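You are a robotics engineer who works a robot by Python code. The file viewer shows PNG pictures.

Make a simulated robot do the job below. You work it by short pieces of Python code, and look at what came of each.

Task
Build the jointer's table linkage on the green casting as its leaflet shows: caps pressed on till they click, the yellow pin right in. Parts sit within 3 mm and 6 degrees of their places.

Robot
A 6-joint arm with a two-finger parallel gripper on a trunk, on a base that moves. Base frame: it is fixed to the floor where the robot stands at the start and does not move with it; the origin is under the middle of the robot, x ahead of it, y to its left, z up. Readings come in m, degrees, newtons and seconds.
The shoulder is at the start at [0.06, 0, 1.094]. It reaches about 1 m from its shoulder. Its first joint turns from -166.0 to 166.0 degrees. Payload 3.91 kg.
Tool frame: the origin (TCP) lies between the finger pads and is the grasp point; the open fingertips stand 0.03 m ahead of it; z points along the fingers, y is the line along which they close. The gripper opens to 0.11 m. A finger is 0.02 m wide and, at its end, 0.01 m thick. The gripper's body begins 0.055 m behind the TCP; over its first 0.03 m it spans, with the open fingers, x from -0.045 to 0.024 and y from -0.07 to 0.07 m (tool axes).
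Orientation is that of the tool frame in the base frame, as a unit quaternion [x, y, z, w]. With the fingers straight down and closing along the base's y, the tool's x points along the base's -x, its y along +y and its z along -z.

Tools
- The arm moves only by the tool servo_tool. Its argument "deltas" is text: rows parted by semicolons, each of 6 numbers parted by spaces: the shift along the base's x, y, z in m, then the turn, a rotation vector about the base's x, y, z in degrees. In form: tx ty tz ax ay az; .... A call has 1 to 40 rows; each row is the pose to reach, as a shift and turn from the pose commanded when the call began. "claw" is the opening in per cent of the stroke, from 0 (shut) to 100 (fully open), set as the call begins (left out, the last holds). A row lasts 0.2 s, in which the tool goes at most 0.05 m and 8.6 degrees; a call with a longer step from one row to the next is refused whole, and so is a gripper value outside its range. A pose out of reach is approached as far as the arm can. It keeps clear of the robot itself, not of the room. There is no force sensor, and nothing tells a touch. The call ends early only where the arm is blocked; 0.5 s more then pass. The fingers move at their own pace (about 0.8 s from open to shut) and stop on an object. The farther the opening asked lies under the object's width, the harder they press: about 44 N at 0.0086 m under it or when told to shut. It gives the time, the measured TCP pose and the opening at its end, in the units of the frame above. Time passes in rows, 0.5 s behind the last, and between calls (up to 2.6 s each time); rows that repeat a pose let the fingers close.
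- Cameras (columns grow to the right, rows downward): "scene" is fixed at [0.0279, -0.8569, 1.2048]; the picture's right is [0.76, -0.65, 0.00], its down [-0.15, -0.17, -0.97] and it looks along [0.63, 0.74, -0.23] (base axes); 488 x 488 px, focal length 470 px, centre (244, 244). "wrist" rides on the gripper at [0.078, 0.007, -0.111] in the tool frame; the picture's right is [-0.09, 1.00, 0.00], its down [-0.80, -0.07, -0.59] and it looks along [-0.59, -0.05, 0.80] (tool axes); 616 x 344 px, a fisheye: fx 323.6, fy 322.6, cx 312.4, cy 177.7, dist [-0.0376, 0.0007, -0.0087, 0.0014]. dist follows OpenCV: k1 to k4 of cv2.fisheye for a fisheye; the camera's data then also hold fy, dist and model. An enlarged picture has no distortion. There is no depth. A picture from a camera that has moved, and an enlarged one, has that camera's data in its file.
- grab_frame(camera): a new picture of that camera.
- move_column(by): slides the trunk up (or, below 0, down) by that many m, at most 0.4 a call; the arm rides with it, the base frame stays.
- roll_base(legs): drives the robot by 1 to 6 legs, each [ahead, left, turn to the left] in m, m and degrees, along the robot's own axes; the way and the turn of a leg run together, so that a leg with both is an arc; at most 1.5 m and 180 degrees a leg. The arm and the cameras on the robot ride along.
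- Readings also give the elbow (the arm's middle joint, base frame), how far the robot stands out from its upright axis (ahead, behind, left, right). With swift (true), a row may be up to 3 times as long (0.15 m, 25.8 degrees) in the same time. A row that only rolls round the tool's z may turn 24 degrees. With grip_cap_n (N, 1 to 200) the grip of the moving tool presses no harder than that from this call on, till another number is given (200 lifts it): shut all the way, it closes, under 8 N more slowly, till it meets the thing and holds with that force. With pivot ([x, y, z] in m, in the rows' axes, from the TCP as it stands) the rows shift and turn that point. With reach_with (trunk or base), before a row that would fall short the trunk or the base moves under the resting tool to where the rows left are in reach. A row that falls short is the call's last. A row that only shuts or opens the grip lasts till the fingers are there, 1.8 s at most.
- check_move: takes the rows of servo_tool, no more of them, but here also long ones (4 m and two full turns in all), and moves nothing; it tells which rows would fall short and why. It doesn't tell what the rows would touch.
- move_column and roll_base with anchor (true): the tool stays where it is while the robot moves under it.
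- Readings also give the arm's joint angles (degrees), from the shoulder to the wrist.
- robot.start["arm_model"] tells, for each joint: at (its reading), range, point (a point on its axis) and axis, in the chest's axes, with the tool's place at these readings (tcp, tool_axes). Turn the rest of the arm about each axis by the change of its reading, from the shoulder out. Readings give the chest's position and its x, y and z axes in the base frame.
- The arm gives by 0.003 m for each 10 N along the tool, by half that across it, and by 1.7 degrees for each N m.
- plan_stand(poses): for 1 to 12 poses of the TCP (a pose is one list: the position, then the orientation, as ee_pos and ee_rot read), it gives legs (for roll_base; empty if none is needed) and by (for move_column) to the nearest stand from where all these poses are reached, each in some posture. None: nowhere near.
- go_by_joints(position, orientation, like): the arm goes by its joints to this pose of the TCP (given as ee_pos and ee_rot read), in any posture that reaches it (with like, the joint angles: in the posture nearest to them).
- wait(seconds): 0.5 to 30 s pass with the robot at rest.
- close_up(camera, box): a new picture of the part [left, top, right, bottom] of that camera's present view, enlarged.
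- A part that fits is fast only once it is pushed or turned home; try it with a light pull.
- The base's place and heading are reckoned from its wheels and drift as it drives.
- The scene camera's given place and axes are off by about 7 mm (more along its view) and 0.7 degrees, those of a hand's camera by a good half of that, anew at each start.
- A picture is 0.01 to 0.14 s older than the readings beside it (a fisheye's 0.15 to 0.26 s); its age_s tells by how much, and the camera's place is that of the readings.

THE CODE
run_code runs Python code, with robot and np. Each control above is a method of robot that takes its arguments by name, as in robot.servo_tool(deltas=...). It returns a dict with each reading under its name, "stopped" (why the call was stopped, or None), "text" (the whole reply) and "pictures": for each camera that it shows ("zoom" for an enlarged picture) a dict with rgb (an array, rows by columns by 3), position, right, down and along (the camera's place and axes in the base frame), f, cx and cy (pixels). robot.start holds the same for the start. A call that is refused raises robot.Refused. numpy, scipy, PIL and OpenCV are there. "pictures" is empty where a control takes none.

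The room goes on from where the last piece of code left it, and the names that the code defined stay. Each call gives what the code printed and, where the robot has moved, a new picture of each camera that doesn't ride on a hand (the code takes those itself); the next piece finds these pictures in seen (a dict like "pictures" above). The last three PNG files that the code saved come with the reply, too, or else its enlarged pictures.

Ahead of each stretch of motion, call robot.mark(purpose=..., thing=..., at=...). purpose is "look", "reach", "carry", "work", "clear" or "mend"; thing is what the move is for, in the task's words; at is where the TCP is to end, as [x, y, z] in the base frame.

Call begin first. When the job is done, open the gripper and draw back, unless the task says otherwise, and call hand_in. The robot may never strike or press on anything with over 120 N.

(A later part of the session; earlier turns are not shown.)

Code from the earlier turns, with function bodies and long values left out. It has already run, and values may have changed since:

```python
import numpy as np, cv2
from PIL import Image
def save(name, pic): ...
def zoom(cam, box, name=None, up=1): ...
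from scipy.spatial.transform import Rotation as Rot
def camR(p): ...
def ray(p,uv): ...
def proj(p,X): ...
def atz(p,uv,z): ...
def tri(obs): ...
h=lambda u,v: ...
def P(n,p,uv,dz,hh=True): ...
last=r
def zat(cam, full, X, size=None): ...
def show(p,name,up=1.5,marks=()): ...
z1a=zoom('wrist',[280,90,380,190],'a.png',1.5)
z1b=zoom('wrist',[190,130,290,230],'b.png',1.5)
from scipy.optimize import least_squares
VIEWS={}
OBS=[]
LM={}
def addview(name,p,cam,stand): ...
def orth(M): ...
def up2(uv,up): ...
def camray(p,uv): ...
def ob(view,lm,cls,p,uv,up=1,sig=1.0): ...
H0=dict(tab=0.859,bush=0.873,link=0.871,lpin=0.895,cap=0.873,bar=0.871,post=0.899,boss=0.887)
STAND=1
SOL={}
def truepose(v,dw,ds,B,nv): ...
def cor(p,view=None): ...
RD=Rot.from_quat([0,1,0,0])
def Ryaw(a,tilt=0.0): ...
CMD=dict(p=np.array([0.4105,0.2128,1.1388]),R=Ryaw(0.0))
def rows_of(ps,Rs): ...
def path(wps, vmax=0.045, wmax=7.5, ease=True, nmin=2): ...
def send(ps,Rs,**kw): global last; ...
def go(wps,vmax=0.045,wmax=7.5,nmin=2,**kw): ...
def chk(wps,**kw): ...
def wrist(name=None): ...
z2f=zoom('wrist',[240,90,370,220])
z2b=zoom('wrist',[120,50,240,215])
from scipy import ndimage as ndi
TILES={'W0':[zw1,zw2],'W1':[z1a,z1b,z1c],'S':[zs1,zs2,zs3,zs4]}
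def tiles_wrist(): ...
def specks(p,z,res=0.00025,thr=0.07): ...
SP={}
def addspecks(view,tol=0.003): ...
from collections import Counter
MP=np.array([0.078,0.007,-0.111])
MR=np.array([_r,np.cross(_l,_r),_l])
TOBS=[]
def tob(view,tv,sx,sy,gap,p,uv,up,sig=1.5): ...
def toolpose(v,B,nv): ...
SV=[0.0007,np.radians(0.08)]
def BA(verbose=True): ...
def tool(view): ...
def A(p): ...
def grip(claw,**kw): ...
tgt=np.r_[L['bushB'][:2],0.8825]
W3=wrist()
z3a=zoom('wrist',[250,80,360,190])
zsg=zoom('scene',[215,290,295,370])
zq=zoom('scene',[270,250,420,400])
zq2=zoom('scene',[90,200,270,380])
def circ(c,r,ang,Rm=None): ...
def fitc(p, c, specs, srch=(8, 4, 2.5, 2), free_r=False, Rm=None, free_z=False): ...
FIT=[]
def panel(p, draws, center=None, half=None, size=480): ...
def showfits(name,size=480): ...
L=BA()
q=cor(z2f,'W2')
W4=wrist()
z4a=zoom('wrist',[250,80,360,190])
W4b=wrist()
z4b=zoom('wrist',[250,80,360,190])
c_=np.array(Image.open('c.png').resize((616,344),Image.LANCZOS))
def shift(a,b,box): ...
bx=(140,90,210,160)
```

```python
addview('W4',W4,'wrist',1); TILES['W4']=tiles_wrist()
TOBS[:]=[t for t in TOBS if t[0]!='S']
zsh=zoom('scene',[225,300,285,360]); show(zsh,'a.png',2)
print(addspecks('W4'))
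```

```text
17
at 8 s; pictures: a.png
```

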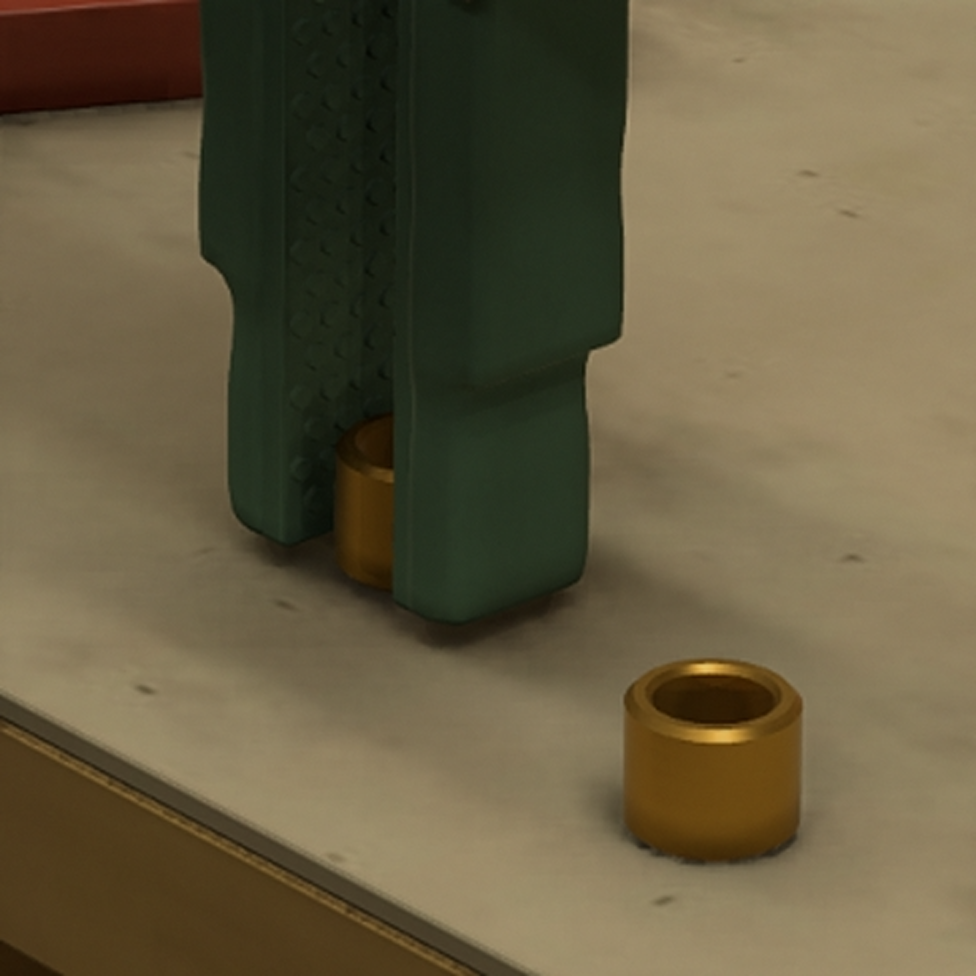

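```python
tob('S','W4',1,1,0.0168,zsh,(287,545),2,1.2); tob('S','W4',1,-1,0.0168,zsh,(393,600),2,1.2)
tob('W4','W4',1,-1,0.0168,z4a,(280,374),1.5); tob('W4','W4',1,1,0.0168,z4a,(587,344),1.5)
VS={'W2':3.0,'W3':4.0,'W1':1.5}
BASRC='''
def BA(verbose=True):
    cnt=Counter(o[1] for o in OBS)
    obs=[o for o in OBS if not (o[1].startswith('k') and cnt[o[1]]<2)]
    lms=sorted({o[1] for o in obs}); cl={l:LM.get(l,'tab') for l in lms}; cls=sorted(set(cl.values()))
    vs=list(VIEWS); ws=[k for k in vs if VIEWS[k]['cam']=='wrist']; sts=sorted({VIEWS[k]['stand'] for k in ws}-{1})
    x0=[SOL['dw'],SOL['ds'],[0.01,0.0],[SOL['H'].get(c,H0.get(c,0.88)) for c in cls]]+[SOL['B'].get(s,np.zeros(3)) for s in sts]+[SOL['nv'].get(k,np.zeros(6)) for k in ws]
    lasto={o[1]:o for o in obs}
    for l in lms:
        o=lasto[l]; v=VIEWS[o[0]]; pos,R=truepose(v,SOL['dw'],SOL['ds'],SOL['B'].get(v['stand']),SOL['nv'].get(o[0])); d=R.T@o[2]; x0.append((pos+d*(SOL['H'].get(cl[l],H0.get(cl[l],0.88))-pos[2])/d[2])[:2])
    x0=np.concatenate(x0); iv=np.array([vs.index(o[0]) for o in obs]); il=np.array([lms.index(o[1]) for o in obs]); ic=np.array([cls.index(cl[l]) for l in lms])
    C=np.array([o[2] for o in obs]); Sg=np.array([o[3] for o in obs]); n0=14+len(cls)+3*len(sts)+6*len(ws)
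    def un(x):
        i=14; Hv=x[i:i+len(cls)]; i+=len(cls)
        Bs={s:x[i+3*j:i+3*j+3] for j,s in enumerate(sts)}; i+=3*len(sts)
        nv={k:x[i+6*j:i+6*j+6] for j,k in enumerate(ws)}
        return x[:6],x[6:12],dict(zip(cls,Hv)),Bs,nv,np.c_[x[n0:].reshape(-1,2),Hv[ic]]
    cache={}
    def tp_(k,dw,ds,B,n):
        key=(k,dw.tobytes(),ds.tobytes(),None if B is None else B.tobytes(),None if n is None else n.tobytes())
        if key not in cache: cache[key]=truepose(VIEWS[k],dw,ds,B,n)
        return cache[key]
    Z6=np.zeros(6)
    def f(x):
        dw,ds,Hh,Bs,nv,LL=un(x)
        PP=[tp_(k,dw,ds,Bs.get(VIEWS[k]['stand']),nv.get(k)) for k in vs]
        pos=np.array([p[0] for p in PP]); R=np.array([p[1] for p in PP])
        q=np.einsum('nij,nj->ni',R[iv],LL[il]-pos[iv]); out=[((q[:,:2]/q[:,2:]-C[:,:2]/C[:,2:])/Sg[:,None]).ravel()]
        for vw,tv,sx,sy,gap,c,s in TOBS:
            p_,R_=tp_(tv,Z6,Z6,Bs.get(VIEWS[tv]['stand']),nv[tv]); Rt=R_.T@MR; tp=p_-Rt@MP; k=vs.index(vw)
            q=R[k]@(tp+Rt@np.array([sx*x[12],sy*(gap/2+x[13]),0.03])-pos[k]); out.append((q[:2]/q[2]-c[:2]/c[2])/s)
        out+= [dw[:3]/0.003,dw[3:]/np.radians(0.35),ds[:3]/0.008,ds[3:]/np.radians(0.7),np.array([(x[12]-0.01)/0.001,x[13]/0.001])]
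        for b in Bs.values(): out.append(b/np.array([0.005,0.005,0.006]))
        for k,n in nv.items(): out+=[n[:3]/SV[0]/VS.get(k,1),n[3:]/SV[1]/VS.get(k,1)**0.5]
        out.append(np.array([(Hh[c]-H0.get(c,0.88))/HS.get(c,0.03) for c in cls]))
        for a,b,d,s in HREL:
            if a in Hh and b in Hh: out.append(np.array([(Hh[a]-Hh[b]-d)/s]))
        return np.concatenate(out)
    def jac(x):
        f0=f(x); J=np.zeros((len(f0),len(x))); e=1e-7
        for i in range(n0): y=x.copy(); y[i]+=e; J[:,i]=(f(y)-f0)/e
        for a in range(2):
            y=x.copy(); y[n0+a::2]+=e; d=((f(y)-f0)/e)[:2*len(obs)]; J[np.arange(2*len(obs)),n0+2*np.repeat(il,2)+a]=d
        return J
    x=x0
    for it in range(9):
        r=f(x); J=jac(x); w=np.ones(len(r)); m=2*len(obs); rr=np.repeat(np.linalg.norm(r[:m].reshape(-1,2),axis=1),2); w[:m]=1/(1+(rr/(15 if it<2 else 2))**2)
        A_=J.T@(J*w[:,None]); x=x-np.linalg.solve(A_,J.T@(w*r)); cache.clear()
    dw,ds,Hh,Bs,nv,LL=un(x); sd=un(np.sqrt(np.diag(np.linalg.inv(A_)))); Ld=dict(zip(lms,LL))
    SOL.update(dw=dw,ds=ds,H=Hh,B=Bs,nv=nv,L=Ld,sd=sd)
    allo={o[1]:o for o in OBS}
    for k in SP:
        if k in Ld: SP[k]=Ld[k][:2]
        elif k in allo:
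            o=allo[k]; v=VIEWS[o[0]]; pos,R=truepose(v,dw,ds,Bs.get(v['stand']),nv.get(o[0])); d=R.T@o[2]; SP[k]=(pos+d*(Hh['tab']-pos[2])/d[2])[:2]
    ra=f(x); res=ra[:2*len(obs)].reshape(-1,2)
    if verbose:
        print('dw',dw[:3]*1000,np.degrees(dw[3:]),'ds',ds[:3]*1000,np.degrees(ds[3:]),'B',{k:v.round(4).tolist() for k,v in Bs.items()})
        print('H',{c:float(round(Hh[c],4)) for c in cls},'sd tab',round(sd[2]['tab'],4))
        print('n',len(obs),'med',np.median(np.abs(res)).round(2),'nbig',(np.abs(res).max(1)>2.5).sum(),[(o[0],o[1],np.round(r,1).tolist()) for o,r in zip(obs,res) if np.abs(r).max()>2.5 and o[1][0]!='k'],'tool res max',np.abs(ra[2*len(obs):2*len(obs)+2*len(TOBS)]).max().round(1))
    return Ld
'''
HS={}; HREL=[]
exec(BASRC)
OBS[:]=[o for o in OBS if not (o[0]=='W0' and o[1] in ('cornR','capN'))]
L=BA()
for v in ['W0','W1','W2','W3','W4']: print(v,SOL['nv'][v][:3]*1000,np.degrees(SOL['nv'][v][3:]),tool(v)[0],np.degrees((tool(v)[1]*RD.inv()).as_rotvec()))
BUSH=[(0.0069,0,-180,180),(0.0062,-0.0008,110,250)]
q=cor(z4a,'W4'); c,rs,st=fitc(q,L['bushB'],BUSH+[(0.009,-0.013,-50,50)],free_r=True); print(c,rs,st,L['bushB'])
tp,Rt=tool('W4'); HELD=Rt.inv().apply(c-tp); print('held top in tool',HELD,'off',tp-CMD['p'])
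showfits('a.png',600)
for k in ['postL','postR','boss','bushA']: print(k,L[k])
```

```text
dw [ 3.3932 -0.9092 -0.2366] [0.0529 0.372  0.2413] ds [ 5.1154 -1.6037  2.2666] [-0.8795 -0.2297 -0.1768] B {0: [-0.0032, 0.0011, 0.0006]}
H {'bar': 0.8628, 'boss': 0.8799, 'bush': 0.8624, 'cap': 0.862, 'link': 0.8625, 'lpin': 0.886, 'post': 0.8897, 'tab': 0.8487} sd tab 0.0006
n 188 med 0.18 nbig 4 [] tool res max 2.1
W0 [-0.0632  0.0216  0.2692] [-0.0614 -0.0253 -0.0032] [0.2066 0.2955 1.1396] [-0.0118  0.0058 -0.0791]
W1 [ 0.8579 -0.6824 -0.2579] [ 0.1514 -0.035  -0.0391] [0.4112 0.2142 1.139 ] [ 0.0384 -0.0748 -0.1238]
W2 [ 0.7229 -0.0154 -1.6569] [-0.0899  0.1329 -0.0245] [ 0.535  -0.2819  0.9588] [-0.1391  0.1968 -0.1276]
W3 [-0.1964  0.3165  2.3987] [0.0154 0.0255 0.0134] [ 0.5352 -0.2812  0.8838] [-0.1504  0.1136 -0.1499]
W4 [-0.4288  0.274  -0.0882] [-0.0221 -0.0034  0.0517] [ 0.5347 -0.2811  0.8814] [-0.008   0.3736 -0.1152]
[ 0.5362 -0.2804  0.8624] [0.007  0.0066 0.0083] (0.43, 57, 68) [ 0.5361 -0.2807  0.8624]
held top in tool [-0.0016  0.0007  0.019 ] off [ 0.0003  0.0004 -0.0008]
postL [0.5458 0.2243 0.8897]
postR [0.5499 0.0341 0.8897]
boss [0.618  0.0905 0.8799]
bushA [ 0.5198 -0.3453  0.8624]
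at 8 s; pictures: a.png
```

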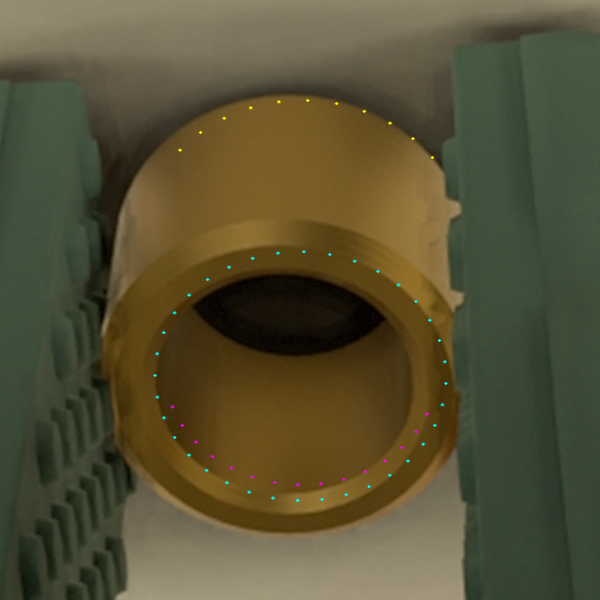

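```python
def coarse(p,c,specs,rng=0.003,step=0.00015,Rm=None):
    Rm=np.eye(3) if Rm is None else Rm
    im=ndi.gaussian_filter(p['rgb'].astype(float),(1.2,1.2,0)); gy=np.gradient(im,axis=0); gx=np.gradient(im,axis=1)
    d=Rm.T@(p['position']-c); a0=np.arctan2(d[1],d[0]); X=[];N=[]
    for s in specs:
        ang=a0+np.radians(np.arange(s[2],s[3]+0.1,6.0)); cc=c+Rm[:,2]*s[1]; x=circ(cc,s[0],ang,Rm); tg=proj(p,circ(cc,s[0],ang+0.01,Rm))-proj(p,x); n=np.c_[tg[:,1],-tg[:,0]]; X.append(x); N.append(n/np.linalg.norm(n,axis=1)[:,None])
    X=np.concatenate(X); N=np.concatenate(N); g=np.arange(-rng,rng+1e-9,step); D=np.array([[a,b,0] for a in g for b in g])@Rm.T
    uv=proj(p,X[None]+D[:,None]).astype(np.float32)
    GX=cv2.remap(gx.astype(np.float32),uv[...,0],uv[...,1],cv2.INTER_LINEAR); GY=cv2.remap(gy.astype(np.float32),uv[...,0],uv[...,1],cv2.INTER_LINEAR)
    sc=np.sqrt(np.linalg.norm(GX*N[None,:,0,None]+GY*N[None,:,1,None],axis=2)).mean(1)
    return c+D[sc.argmax()]
def fit(p,c,specs,rng=0.003,**kw):
    c=coarse(p,np.array(c,float),specs,rng,Rm=kw.get('Rm')); return fitc(p,c,specs,srch=(3,2,2),**kw)
BUSH=[(0.0069,0,-180,180),(0.0062,-0.0007,110,250),(0.0082,0,-50,50),(0.0082,0,130,230),(0.009,-0.0129,-50,50)]
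for v,z in (('W3',z3a),('W4',z4a)):
    c,rs,st=fit(cor(z,v),L['bushB'],BUSH,free_r=True); print(c,rs,st)
tp,Rt=tool('W4'); HELD=Rt.inv().apply(c-tp); print('held top in tool',HELD)
showfits('a.png',500)
```

```text
[ 0.5365 -0.2808  0.8624] [0.0069 0.0062 0.0081 0.0081 0.0092] (0.17, 180, 182)
[ 0.5369 -0.2812  0.8624] [0.007  0.0062 0.0081 0.0081 0.0094] (0.3, 162, 182)
held top in tool [-0.0023 -0.0001  0.019 ]
at 8 s; pictures: a.png
```

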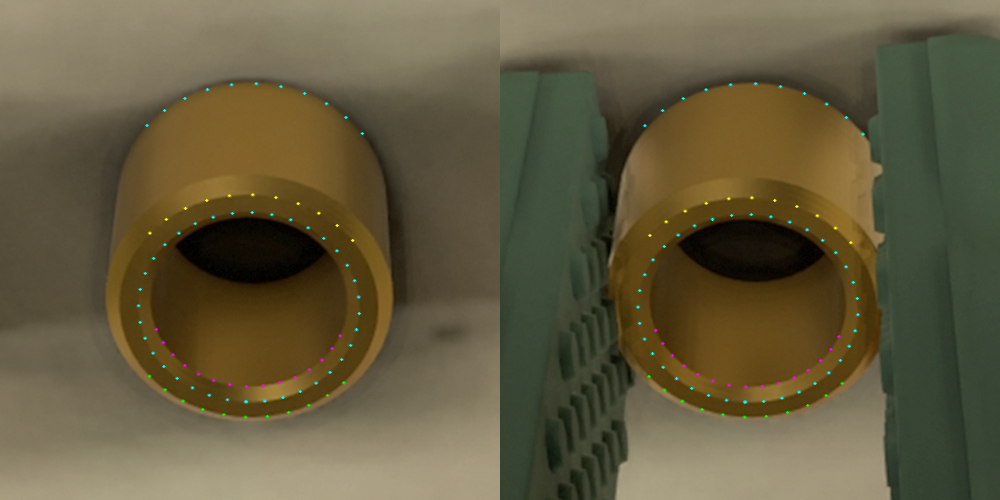

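```python
def go(wps,vmax=0.045,wmax=7.5,nmin=2,settle=True,**kw):
    ps,Rs=path(wps,vmax,wmax,nmin=nmin)
    if settle:
        p0=ps[-2] if len(ps)>1 else CMD['p']; R0=Rs[-2] if len(Rs)>1 else CMD['R']
        pm=ps[-1]+(p0-ps[-1])*0.15; Rm_=Rot.from_rotvec((R0*Rs[-1].inv()).as_rotvec()*0.15)*Rs[-1]
        ps=ps[:-1]+[pm,ps[-1],ps[-1]]; Rs=Rs[:-1]+[Rm_,Rs[-1],Rs[-1]]
    return send(ps,Rs,**kw)
NV=[4]; VCMD={}
def look(ba=True,tol=0.003,name=None):
    NV[0]+=1; v='W%d'%NV[0]; p=wrist(name); addview(v,p,'wrist',STAND); TILES[v]=tiles_wrist(); VCMD[v]=(CMD['p'].copy(),CMD['R'])
    SOL['nv'][v]=np.zeros(6); n=addspecks(v,tol); print(v,'specks',n)
    return v,p
OFF=tool('W4')[0]-CMD['p']
tgt=np.r_[L['postL'][:2]-RD.apply(HELD)[:2],0.8897+0.028+0.0327]
robot.mark(purpose='carry', thing='brass bush', at=tgt.tolist())
p0=CMD['p']
go([(p0+[0,0.005,0.04],None),([0.54,-0.17,0.975],None),([0.545,0.12,0.985],None),(A(tgt),None)])
v,W=look(name='a.png')
z5=zoom('wrist',[250,50,370,170]); show(z5,'b.png')
zs=zoom('scene',[100,225,160,285]); show(zs,'c.png',1.5)
```

```text
t 12.2 cmd [0.5432 0.224  0.9512] err mm [ 0.9 -0.   2.6] rot [-0.11  0.11  0.  ] gap 0.0168 trunk [-0.509, 0.031] q [-56.0, 36.9, 0.0, 103.6, 0.3, 39.6, 55.8]
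W5 specks 33
at 12 s; pictures: scene, a.png, b.png, c.png
```

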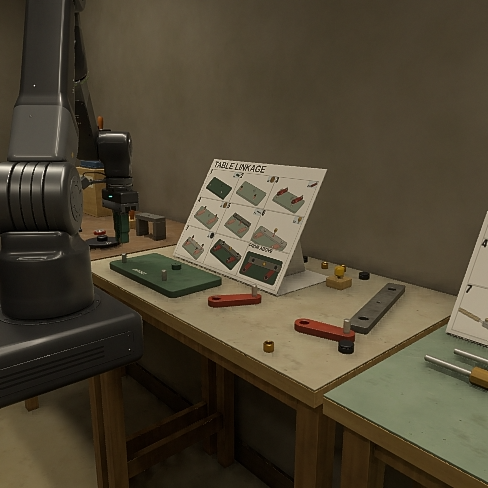

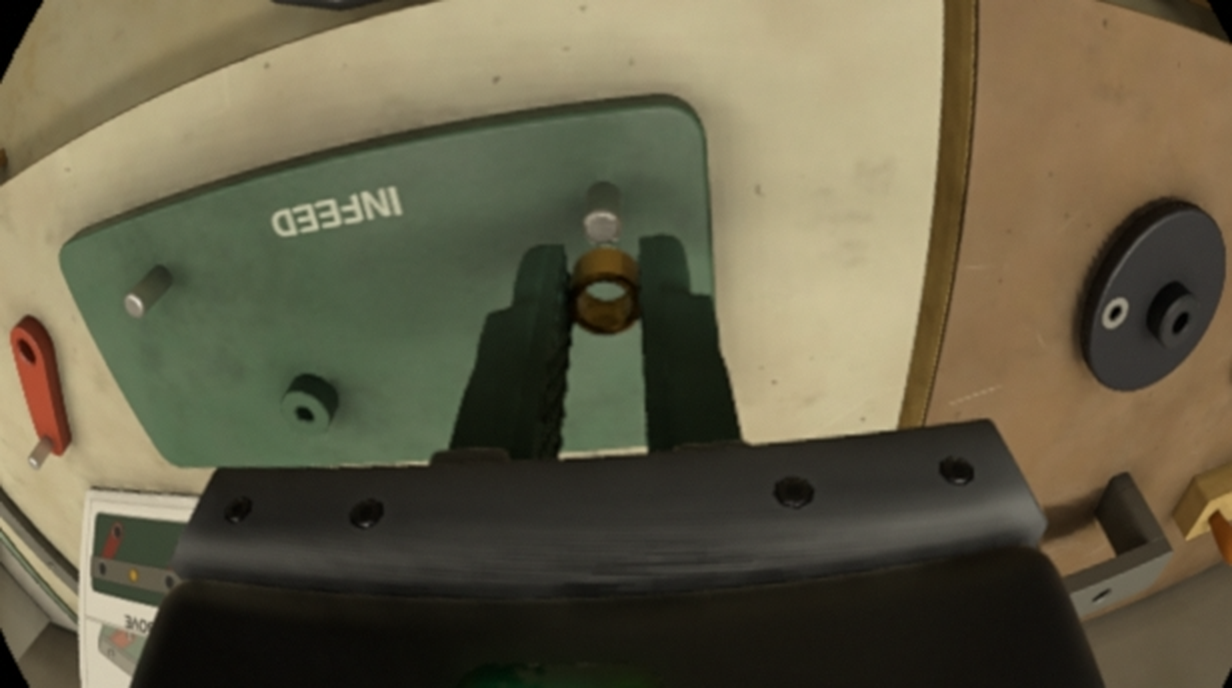

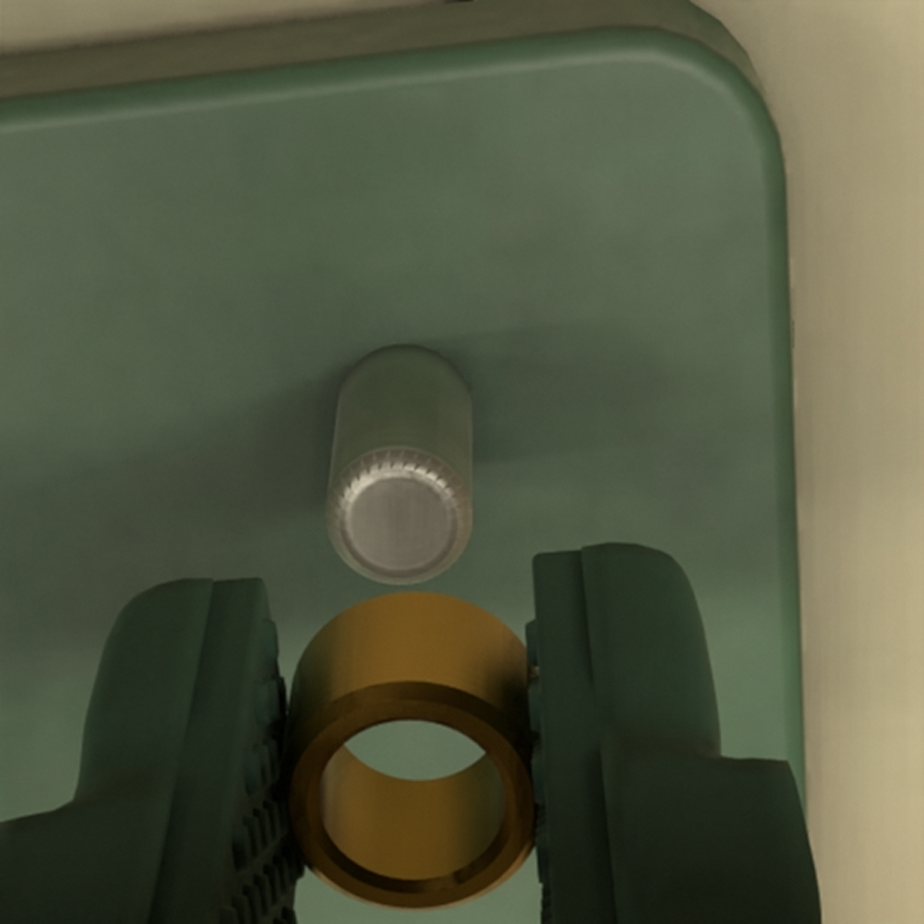

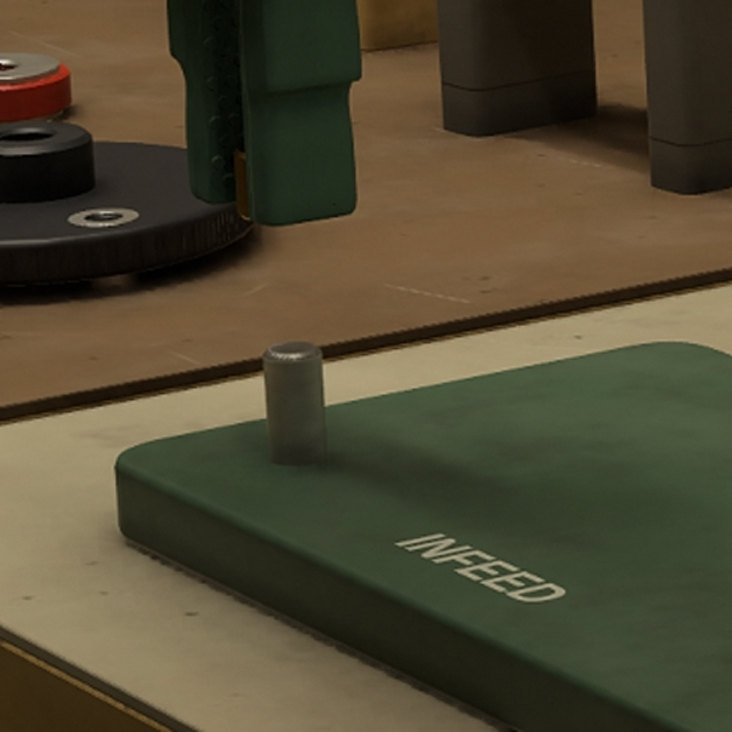

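```python
POST=[(0.0045,0,-180,180),(0.006,-0.0015,90,270),(0.006,-0.024,-70,70)]
BOSS=[(0.0045,0,-180,180),(0.011,0,-80,80)]
def meas(v,lm,cls,p,X,specs,rng=0.003,sig=0.7,add=True,**kw):
    q=cor(p,v); c,rs,st=fit(q,X,specs,rng,**kw)
    if add:
        OBS[:]=[o for o in OBS if not (o[0]==v and o[1]==lm)]; ob(v,lm,cls,p,proj(q,c),1,sig)
    print(v,lm,c,rs*1000 if kw.get('free_r') else '',st); return c
L=BA(False)
meas(v,'postL','post',z5,L['postL'],POST,free_r=True)
zR=zat('wrist',cor(W,v),L['postR'],60); meas(v,'postR','post',zR,L['postR'],POST,free_r=True)
zB=zat('wrist',cor(W,v),L['boss'],70); meas(v,'boss','boss',zB,L['boss'],BOSS,free_r=True)
meas('W1','postL','post',z1a,L['postL'],POST,free_r=True); meas('W1','boss','boss',z1b,L['boss'],BOSS,free_r=True)
tob('S',v,1,1,0.0168,zs,(214,203),1.5,1.2)
L=BA()
tp,Rt=tool(v); print('tool',tp,tp-CMD['p'],np.degrees((Rt*RD.inv()).as_rotvec()))
cb=meas(v,'held','',z5,tp+Rt.apply(HELD),BUSH,add=False); print('held',Rt.inv().apply(cb-tp))
showfits('a.png',400)
for k in ['postL','postR','boss']: print(k,L[k])
```

```text
W5 postL [0.5472 0.221  0.8897] [4.5032 5.5062 6.0881] (0.57, 77, 109)
W5 postR [0.5469 0.0343 0.8897] [4.5028 6.2227 6.    ] (0.53, 34, 50)
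W5 boss [0.6198 0.0868 0.8799] [ 4.5025 11.5923] (0.35, 58, 75)
W1 postL [0.5456 0.2244 0.8897] [4.6629 5.4926 5.658 ] (0.45, 131, 148)
W1 boss [0.6179 0.0905 0.8799] [ 4.2758 11.8942] (0.18, 125, 126)
dw [ 3.5384 -0.8215 -0.0905] [0.0878 0.3133 0.2737] ds [ 5.2514 -1.9687  3.1518] [-0.8758 -0.2175 -0.141 ] B {0: [-0.0014, -0.0004, 0.0002]}
H {'bar': 0.8637, 'boss': 0.8806, 'bush': 0.8632, 'cap': 0.8628, 'link': 0.8634, 'lpin': 0.8868, 'post': 0.8906, 'tab': 0.8496} sd tab 0.0005
n 191 med 0.19 nbig 5 [('S', 'postR', [-10.0, -0.3])] tool res max 2.0
tool [0.5447 0.2236 0.9521] [ 0.0015 -0.0004  0.0009] [-0.1144  0.289  -0.0543]
W5 held [0.5471 0.2234 0.9332]  (0.27, 134, 149)
held [-0.0025 -0.0002  0.019 ]
postL [0.5459 0.2223 0.8906]
postR [0.5455 0.0372 0.8906]
boss [0.6179 0.089  0.8806]
at 12 s; pictures: a.png
```

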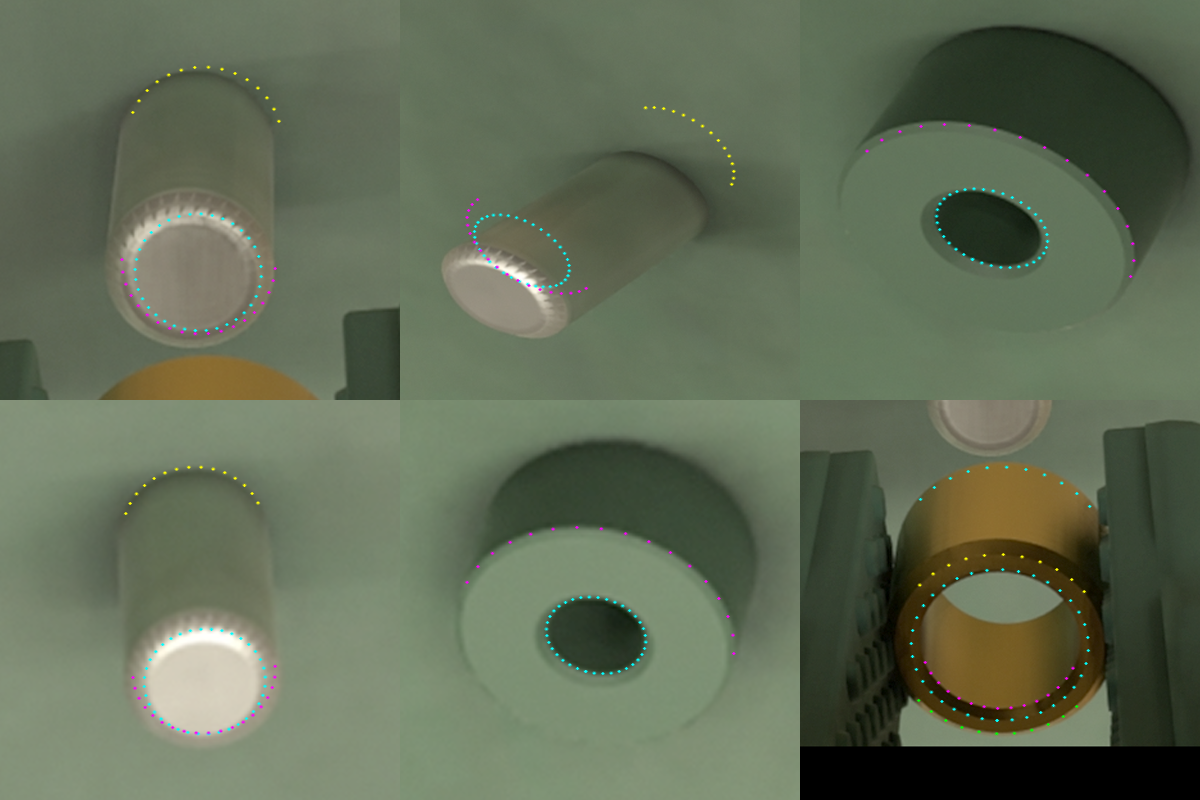

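```python
def curves(model,c,cam,Rm):
    d=Rm.T@(cam-c); a0=np.arctan2(d[1],d[0]); th=np.arctan2(np.hypot(d[0],d[1]),d[2]); out=[]
    for m in model:
        if m[0]=='c':
            _,r,dz,a1,a2=m; a=a0+np.radians(np.linspace(a1,a2,max(3,int((a2-a1)/5)))); P_=np.c_[r*np.cos(a),r*np.sin(a),dz+0*a]; out.append(P_)
        elif m[0]=='l':
            _,r,z0,z1=m[:4]; k=np.arccos(min(1,r/np.hypot(d[0],d[1]))); z=np.linspace(z0,z1,14)
            for s in (m[4] if len(m)>4 else (-1,1)): out.append(np.c_[r*np.cos(a0+s*k)+0*z,r*np.sin(a0+s*k)+0*z,z])
        elif m[0]=='f':
            _,r,fr,dz,a1,a2=m; a=np.radians(np.linspace(a1,a2,int((a2-a1)/5))); ph=np.arctan(-np.cos(a)*np.tan(th)); rr=r-fr+fr*np.cos(ph)
            out.append(np.c_[rr*np.cos(a+a0),rr*np.sin(a+a0),dz-fr+fr*np.sin(ph)])
        elif m[0]=='p': out.append(np.array(m[1],float))
    return [c+o@Rm.T for o in out]
def pts_n(p,cv):
    X=np.concatenate(cv); N=[]
    for o in cv:
        tg=np.gradient(proj(p,o),axis=0); n=np.c_[tg[:,1],-tg[:,0]]; N.append(n/np.linalg.norm(n,axis=1)[:,None])
    return X,np.concatenate(N)
FIT2=[]
def fitm(p,c,model,rng=0.003,Rm=None,step=0.00015,clip=3.0):
    Rm=np.eye(3) if Rm is None else Rm; c=np.array(c,float); cam=np.array(p['position'])
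    f_=p['rgb'].astype(np.float32); f_=np.sqrt(f_+4)*20
    im=ndi.gaussian_filter(f_,(1.2,1.2,0)); gy=np.gradient(im,axis=0); gx=np.gradient(im,axis=1)
    X,N=pts_n(p,curves(model,c,cam,Rm))
    if rng>0:
        g=np.arange(-rng,rng+1e-9,max(step,rng/40)); D=np.array([[a,b,0] for a in g for b in g])@Rm.T; uv=proj(p,X[None]+D[:,None]).astype(np.float32)
        GX=cv2.remap(gx,uv[...,0],uv[...,1],cv2.INTER_LINEAR); GY=cv2.remap(gy,uv[...,0],uv[...,1],cv2.INTER_LINEAR)
        gn=np.linalg.norm(GX*N[None,:,0,None]+GY*N[None,:,1,None],axis=2); gt=np.linalg.norm(GX*N[None,:,1,None]-GY*N[None,:,0,None],axis=2)
        c=c+D[np.tanh(np.clip(gn-gt,0,None)/clip).mean(1).argmax()]
    for sr in (3,2.5,2):
        X,N=pts_n(p,curves(model,c,cam,Rm)); uv=proj(p,X); t=np.arange(-sr,sr+0.01,0.2); Q=(uv[:,None]+N[:,None]*t[None,:,None]).astype(np.float32)
        G=np.linalg.norm(cv2.remap(gx,Q[...,0],Q[...,1],cv2.INTER_CUBIC)*N[:,None,0,None]+cv2.remap(gy,Q[...,0],Q[...,1],cv2.INTER_CUBIC)*N[:,None,1,None],axis=2)
        j=G.argmax(1); g=G.max(1); w=((j>0)&(j<len(t)-1)&(g>0.8))*np.minimum(1,g/clip); U=uv+N*t[j][:,None]
        fn=lambda x: ((proj(p,X+Rm@np.r_[x,0])-U)*N).sum(1)*w
        s=least_squares(fn,np.zeros(2),x_scale=1e-4,loss='cauchy',f_scale=1.0); c=c+Rm@np.r_[s.x,0]
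    res=fn(s.x)[w>0]; FIT2.append((p,curves(model,c,cam,Rm)))
    return c,(round(float(np.median(np.abs(res))),2),int((w>0).sum()),len(w))
def showfits(name,size=400,n=3):
    ims=[panel(p,[o[::2] for o in cv],size=size) for p,cv in FIT2]; FIT2.clear(); n=min(n,len(ims))
    while len(ims)%n: ims.append(0*ims[0])
    Image.fromarray(np.vstack([np.hstack(ims[i:i+n]) for i in range(0,len(ims),n)])).save(name)
def meas(v,lm,cls,p,X,model,rng=0.003,sig=0.7,add=True,**kw):
    q=cor(p,v); c,st=fitm(q,X,model,rng,**kw)
    if add:
        OBS[:]=[o for o in OBS if not (o[0]==v and o[1]==lm)]; ob(v,lm,cls,p,proj(q,c),1,sig)
    print(v,lm,c,st); return c
def PIN(hh): return [('f',0.006,0.0015,0,90,270),('l',0.006,-0.002,-hh+0.001),('c',0.006,-hh,-80,80)]
BOSS=[('c',0.0051,0,-180,180),('c',0.0042,-0.0009,120,240),('l',0.012,-0.001,-0.013),('c',0.012,-0.014,-80,80),('c',0.012,-0.0005,-80,80)]
BUSH=[('c',0.0069,0,-180,180),('c',0.0062,-0.0007,110,250),('c',0.0081,0,-50,50),('c',0.0081,0,130,230),('c',0.0092,-0.0129,-50,50)]
OBS[:]=[o for o in OBS if not (o[0]==v and o[1] in('postL','postR','boss'))]
L=BA(False)
meas(v,'postL','post',z5,L['postL'],PIN(0.024)); meas(v,'postR','post',zR,L['postR'],PIN(0.024),0.005); meas(v,'boss','boss',zB,L['boss'],BOSS,0.005)
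meas('W1','postL','post',z1a,L['postL'],PIN(0.024)); meas('W1','boss','boss',z1b,L['boss'],BOSS)
L=BA()
tp,Rt=tool(v); print('tool',tp,tp-CMD['p'],np.degrees((Rt*RD.inv()).as_rotvec()))
cb=meas(v,'held','',z5,tp+Rt.apply(HELD),BUSH,add=False); print('held',Rt.inv().apply(cb-tp))
showfits('a.png',400)
for k in ['postL','postR','boss']: print(k,L[k])
```

```text
W5 postL [0.5465 0.2206 0.8899] (0.53, 63, 96)
W5 postR [0.5509 0.0288 0.8899] (0.39, 86, 96)
W5 boss [0.6191 0.0865 0.8802] (0.55, 162, 188)
W1 postL [0.5468 0.2241 0.8899] (0.28, 67, 96)
W1 boss [0.6194 0.0899 0.8802] (0.48, 152, 188)
dw [ 3.4954 -0.8624  0.0024] [0.079  0.3277 0.2778] ds [ 5.3178 -1.6961  3.5444] [-0.8597 -0.2192 -0.1344] B {0: [-0.0015, -0.0008, 0.0004]}
H {'bar': 0.8637, 'boss': 0.881, 'bush': 0.8633, 'cap': 0.8629, 'link': 0.8634, 'lpin': 0.8868, 'post': 0.8913, 'tab': 0.8496} sd tab 0.0005
n 191 med 0.19 nbig 4 [] tool res max 2.0
tool [0.5448 0.2238 0.9521] [ 0.0016 -0.0002  0.0008] [-0.0869  0.2818 -0.0594]
W5 held [0.5471 0.2236 0.9331] (0.28, 136, 160)
held [-0.0024 -0.0002  0.019 ]
postL [0.5459 0.222  0.8913]
postR [0.5502 0.0322 0.8913]
boss [0.6182 0.0887 0.881 ]
at 12 s; pictures: a.png
```

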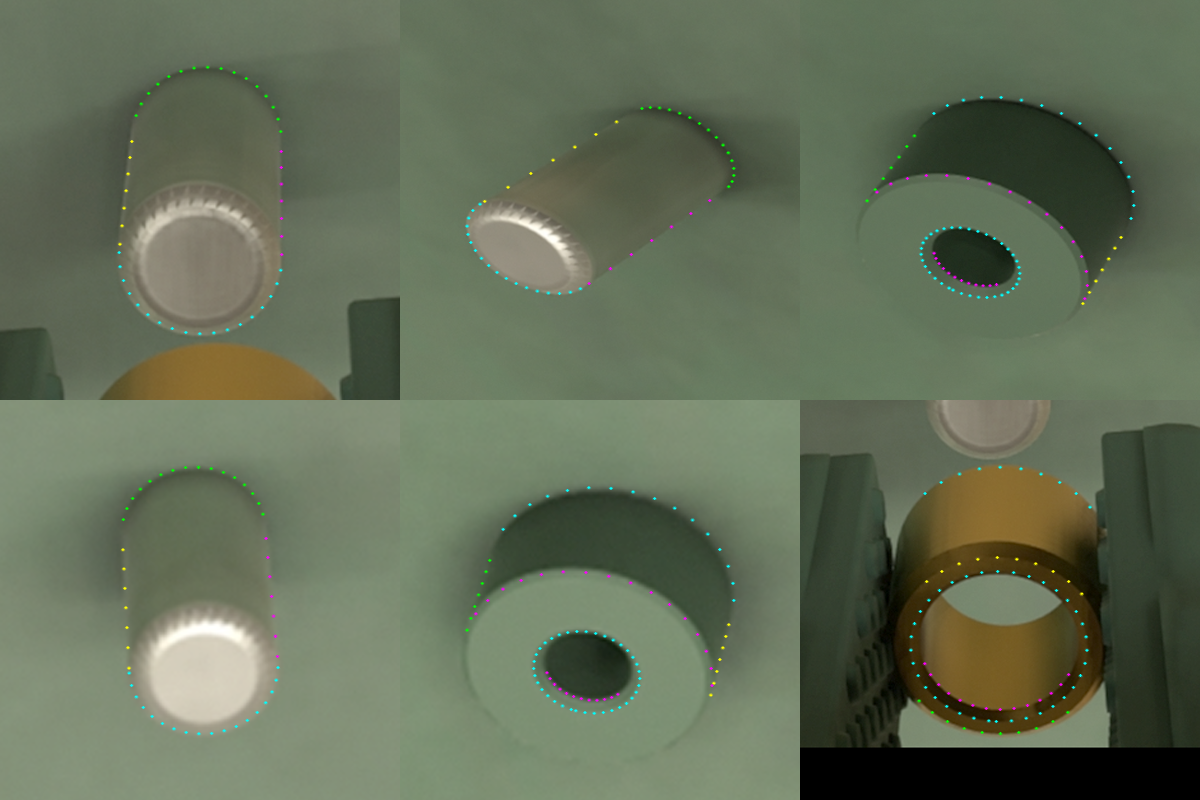

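```python
d=L['postL']-cb; print(d)
ZC=L['postL'][2]-0.024
robot.mark(purpose='carry', thing='brass bush', at=(tp+[d[0],d[1],-0.052]).tolist())
p1=CMD['p']+[d[0],d[1],-0.0255]; zfin=CMD['p'][2]-(cb[2]-0.0137-ZC)
go([(p1,None)],vmax=0.02)
v,W=look()
z5=zoom('wrist',[250,70,360,180]); show(z5,'b.png')
zR=zat('wrist',cor(W,v),L['postR'],60); zB=zat('wrist',cor(W,v),L['boss'],70)
L=BA(False)
meas(v,'postR','post',zR,L['postR'],PIN(0.024),0.004); meas(v,'boss','boss',zB,L['boss'],BOSS,0.004)
L=BA()
meas(v,'postL','post',z5,L['postL'],[('l',0.006,-0.008,-0.023),('c',0.006,-0.024,-80,80)],add=False)
tp,Rt=tool(v); print('tool',tp,tp-CMD['p'],np.degrees((Rt*RD.inv()).as_rotvec()))
cb=meas(v,'held','',z5,tp+Rt.apply(HELD),BUSH,add=False); print('held',Rt.inv().apply(cb-tp),'miss',L['postL']-cb)
showfits('a.png',300,4)
```

```text
[-0.0012 -0.0016 -0.0418]
t 13.0 cmd [0.5419 0.2224 0.9257] err mm [ 1.3 -0.   1.5] rot [-0.11  0.11  0.  ] gap 0.0168 trunk [-0.509, 0.031] q [-56.0, 40.1, 0.0, 104.4, 0.3, 35.5, 55.7]
W6 specks 29
W6 postR [0.5505 0.0321 0.891 ] (0.4, 85, 96)
W6 boss [0.6182 0.0886 0.8808] (0.59, 140, 188)
dw [ 3.4969 -0.8848  0.0793] [0.0737 0.3247 0.2882] ds [ 4.9193 -1.6009  3.8495] [-0.8679 -0.1865 -0.1364] B {0: [-0.0013, -0.001, 0.0003]}
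H {'bar': 0.8636, 'boss': 0.8806, 'bush': 0.8632, 'cap': 0.8628, 'link': 0.8633, 'lpin': 0.8867, 'post': 0.891, 'tab': 0.8495} sd tab 0.0005
n 237 med 0.2 nbig 12 [] tool res max 2.0
W6 postL [0.5468 0.2215 0.891 ] (0.57, 53, 60)
tool [0.5434 0.2218 0.9277] [ 0.0014 -0.0006  0.002 ] [-0.0441  0.2206 -0.0833]
W6 held [0.5458 0.2216 0.9087] (0.35, 127, 160)
held [-0.0025 -0.0002  0.019 ] miss [ 0.0004  0.0001 -0.0177]
at 13 s; pictures: scene, b.png, a.png
```

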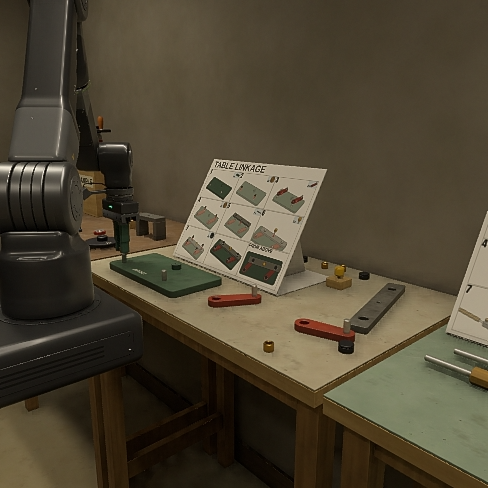

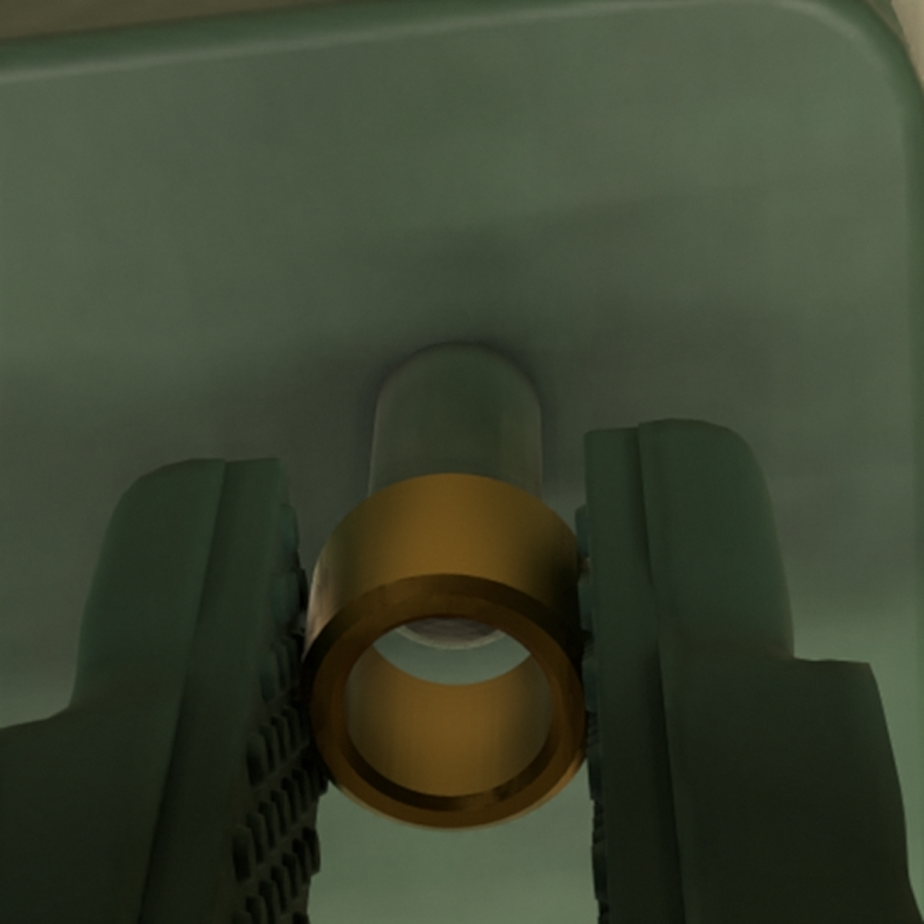

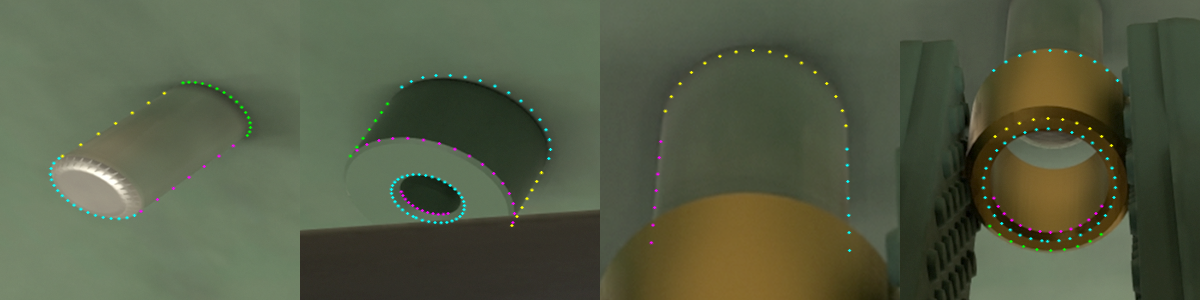

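```python
p0=CMD['p'].copy()
go([(p0+[0.0005,0.0001,-0.005],None),(p0+[0.0005,0.0001,-0.028],None)],vmax=0.008)
v,W=look()
z5=zoom('wrist',[250,70,360,180]); show(z5,'b.png')
zR=zat('wrist',cor(W,v),L['postR'],60)
L=BA(False); meas(v,'postR','post',zR,L['postR'],PIN(0.024),0.004); L=BA(False)
tp,Rt=tool(v); print('tool',tp,tp-CMD['p'],np.degrees((Rt*RD.inv()).as_rotvec()))
cb=meas(v,'held','',z5,tp+Rt.apply(HELD),BUSH,add=False); print('held',Rt.inv().apply(cb-tp),'miss',L['postL']-cb)
FIT2.clear()
zs=zoom('scene',[100,225,160,285]); show(zs,'c.png',1.5)
```

```text
t 14.5 cmd [0.5424 0.2225 0.8977] err mm [1.8 0.3 2.2] rot [-0.11  0.11  0.11] gap 0.0168 trunk [-0.509, 0.031] q [-56.1, 43.9, 0.0, 104.7, 0.1, 31.4, 55.9]
W7 specks 27
W7 postR [0.5509 0.0326 0.891 ] (0.29, 86, 96)
tool [0.5441 0.2236 0.9002] [0.0016 0.0011 0.0025] [-0.0413  0.0855 -0.0162]
W7 held [0.5465 0.2234 0.8813] (0.38, 96, 160)
held [-0.0024 -0.0002  0.019 ] miss [-0.0004 -0.0023  0.0096]
at 15 s; pictures: scene, b.png, c.png
```

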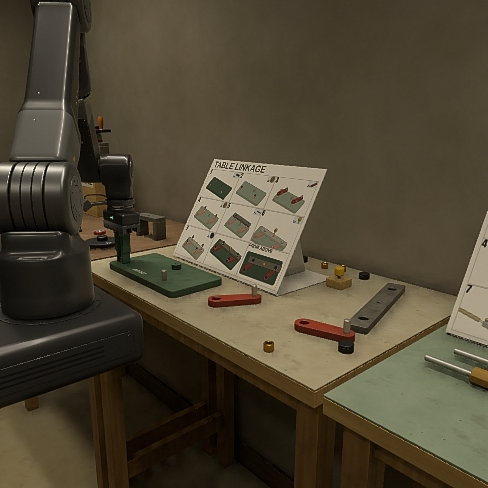

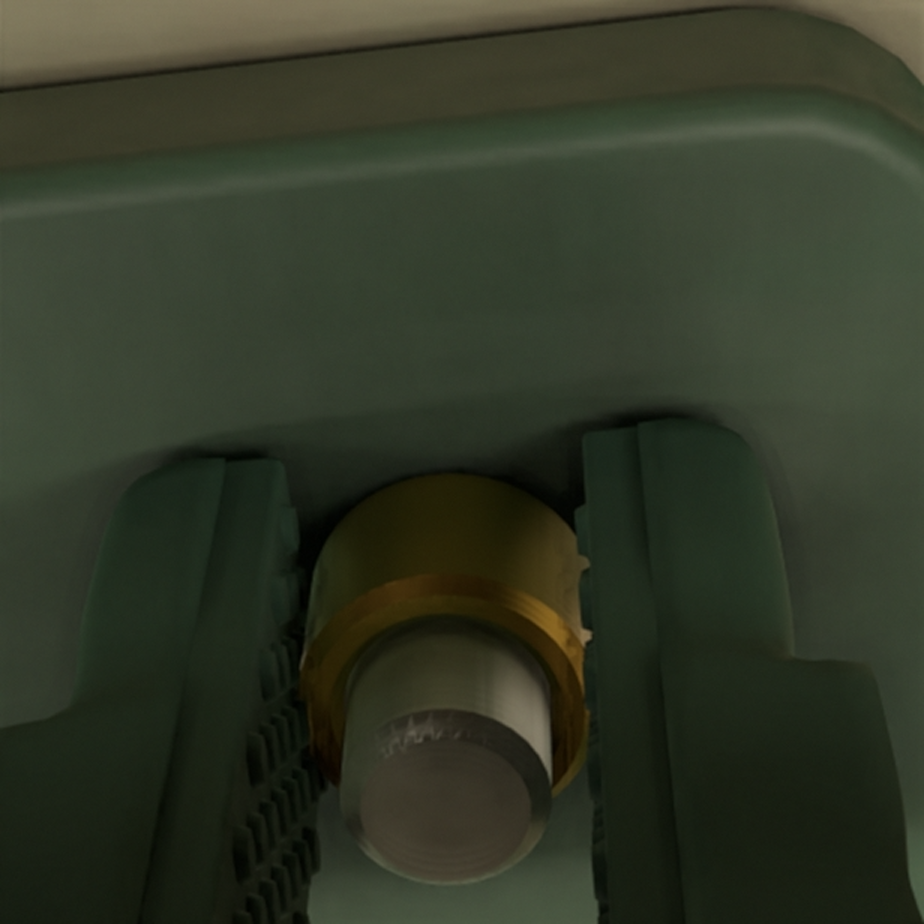

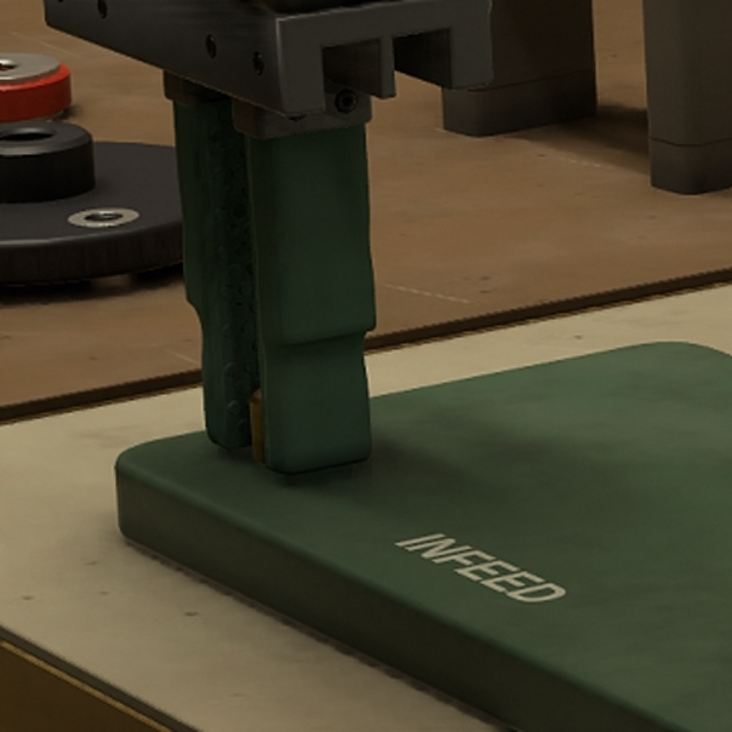

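```python
meas(v,'postL','post',z5,cb*[1,1,0]+[0,0,L['postL'][2]],[('f',0.006,0.0015,0,90,270),('l',0.006,-0.002,-0.008)]); FIT2.clear()
L=BA()
def resid(view):
    vv=VIEWS[view]; pos,R=truepose(vv,SOL['dw'],SOL['ds'],SOL['B'].get(vv['stand']),SOL['nv'].get(view)); out=[]
    for o in OBS:
        if o[0]==view and o[1] in L:
            q=R@(L[o[1]]-pos); out.append((o[1],L[o[1]][:2].round(3).tolist(),((q[:2]/q[2]-o[2][:2]/o[2][2])/o[3]).round(1).tolist(),[x[0] for x in OBS if x[1]==o[1]]))
    return out
for x in resid('W7'): print(x)
for vv in ['W5','W6','W7']: print(vv,SOL['nv'][vv][:3]*1000,np.degrees(SOL['nv'][vv][3:]),tool(vv)[0]-VCMD[vv][0])
im=cv2.resize(W['rgb'],None,fx=2,fy=2); q=cor(W,v)
for o in OBS:
    if o[0]==v and o[1] in L:
        u=proj(q,L[o[1]])*2; cv2.circle(im,(int(u[0]),int(u[1])),7,(255,0,0),1)
Image.fromarray(im).save('a.png')
```

```text
W7 postL [0.5469 0.2234 0.8909] (0.79, 63, 64)
dw [ 3.4277 -0.9422  0.0503] [0.0492 0.3452 0.3207] ds [ 4.3313 -1.6021  3.5422] [-0.8692 -0.1502 -0.1602] B {0: [-0.002, 0.0008, 0.0004]}
H {'bar': 0.8633, 'boss': 0.8808, 'bush': 0.8629, 'cap': 0.8625, 'link': 0.863, 'lpin': 0.8865, 'post': 0.8907, 'tab': 0.8492} sd tab 0.0005
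n 267 med 0.19 nbig 20 [('W5', 'postL', [28.3, 5.6]), ('W1', 'boss', [-8.1, -5.3]), ('W7', 'postR', [-11.2, -4.6])] tool res max 2.0
('k211', [0.474, 0.148], [0.6, -0.1], ['W6', 'W7'])
('k179', [0.475, 0.13], [-1.1, 0.7], ['W5', 'W6', 'W7'])
('k215', [0.474, 0.141], [-2.8, 0.7], ['W6', 'W7'])
('k183', [0.475, 0.116], [0.8, 0.3], ['W5', 'W7'])
('k181', [0.475, 0.12], [1.3, 0.3], ['W5', 'W6', 'W7'])
('k185', [0.475, 0.108], [0.0, 0.0], ['W5', 'W6', 'W7'])
('k184', [0.475, 0.102], [5.5, -1.2], ['W5', 'W6', 'W7'])
('k186', [0.476, 0.089], [0.8, -0.3], ['W5', 'W7'])
('k212', [0.476, 0.079], [-0.2, 0.0], ['W6', 'W7'])
('k189', [0.476, 0.071], [-0.2, -0.1], ['W5', 'W6', 'W7'])
('k191', [0.476, 0.063], [-0.1, -0.0], ['W5', 'W6', 'W7'])
('k202', [0.481, 0.104], [-8.5, 0.7], ['W5', 'W6', 'W7'])
('k57', [0.506, 0.191], [-0.1, -0.0], ['W1', 'W0', 'W7'])
('k127', [0.485, 0.223], [-0.0, 0.0], ['W0', 'W7'])
('k55', [0.498, 0.216], [0.1, -0.0], ['W1', 'W7'])
('k56', [0.505, 0.236], [-0.0, 0.0], ['W1', 'W0', 'W7'])
('k58', [0.554, 0.278], [0.0, 0.4], ['W1', 'W7'])
('k210', [0.47, 0.327], [3.0, 0.1], ['W5', 'W6', 'W7'])
('k217', [0.47, 0.32], [-0.2, 0.1], ['W6', 'W7'])
('postR', [0.55, 0.032], [-11.2, -4.6], ['S', 'W5', 'W6', 'W7'])
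('postL', [0.547, 0.223], [-0.2, -0.4], ['S', 'W5', 'W1', 'W7'])
W5 [-0.0591  0.3136 -1.088 ] [0.0547 0.079  0.0017] [ 0.0019 -0.0011  0.0002]
W6 [-0.5213 -0.1099  0.0945] [-0.044  -0.0063  0.0628] [ 0.0013 -0.0012  0.0015]
W7 [-0.0761  0.296   0.1461] [ 0.0472 -0.0411 -0.0671] [0.0016 0.0011 0.0024]
at 15 s; pictures: a.png
```

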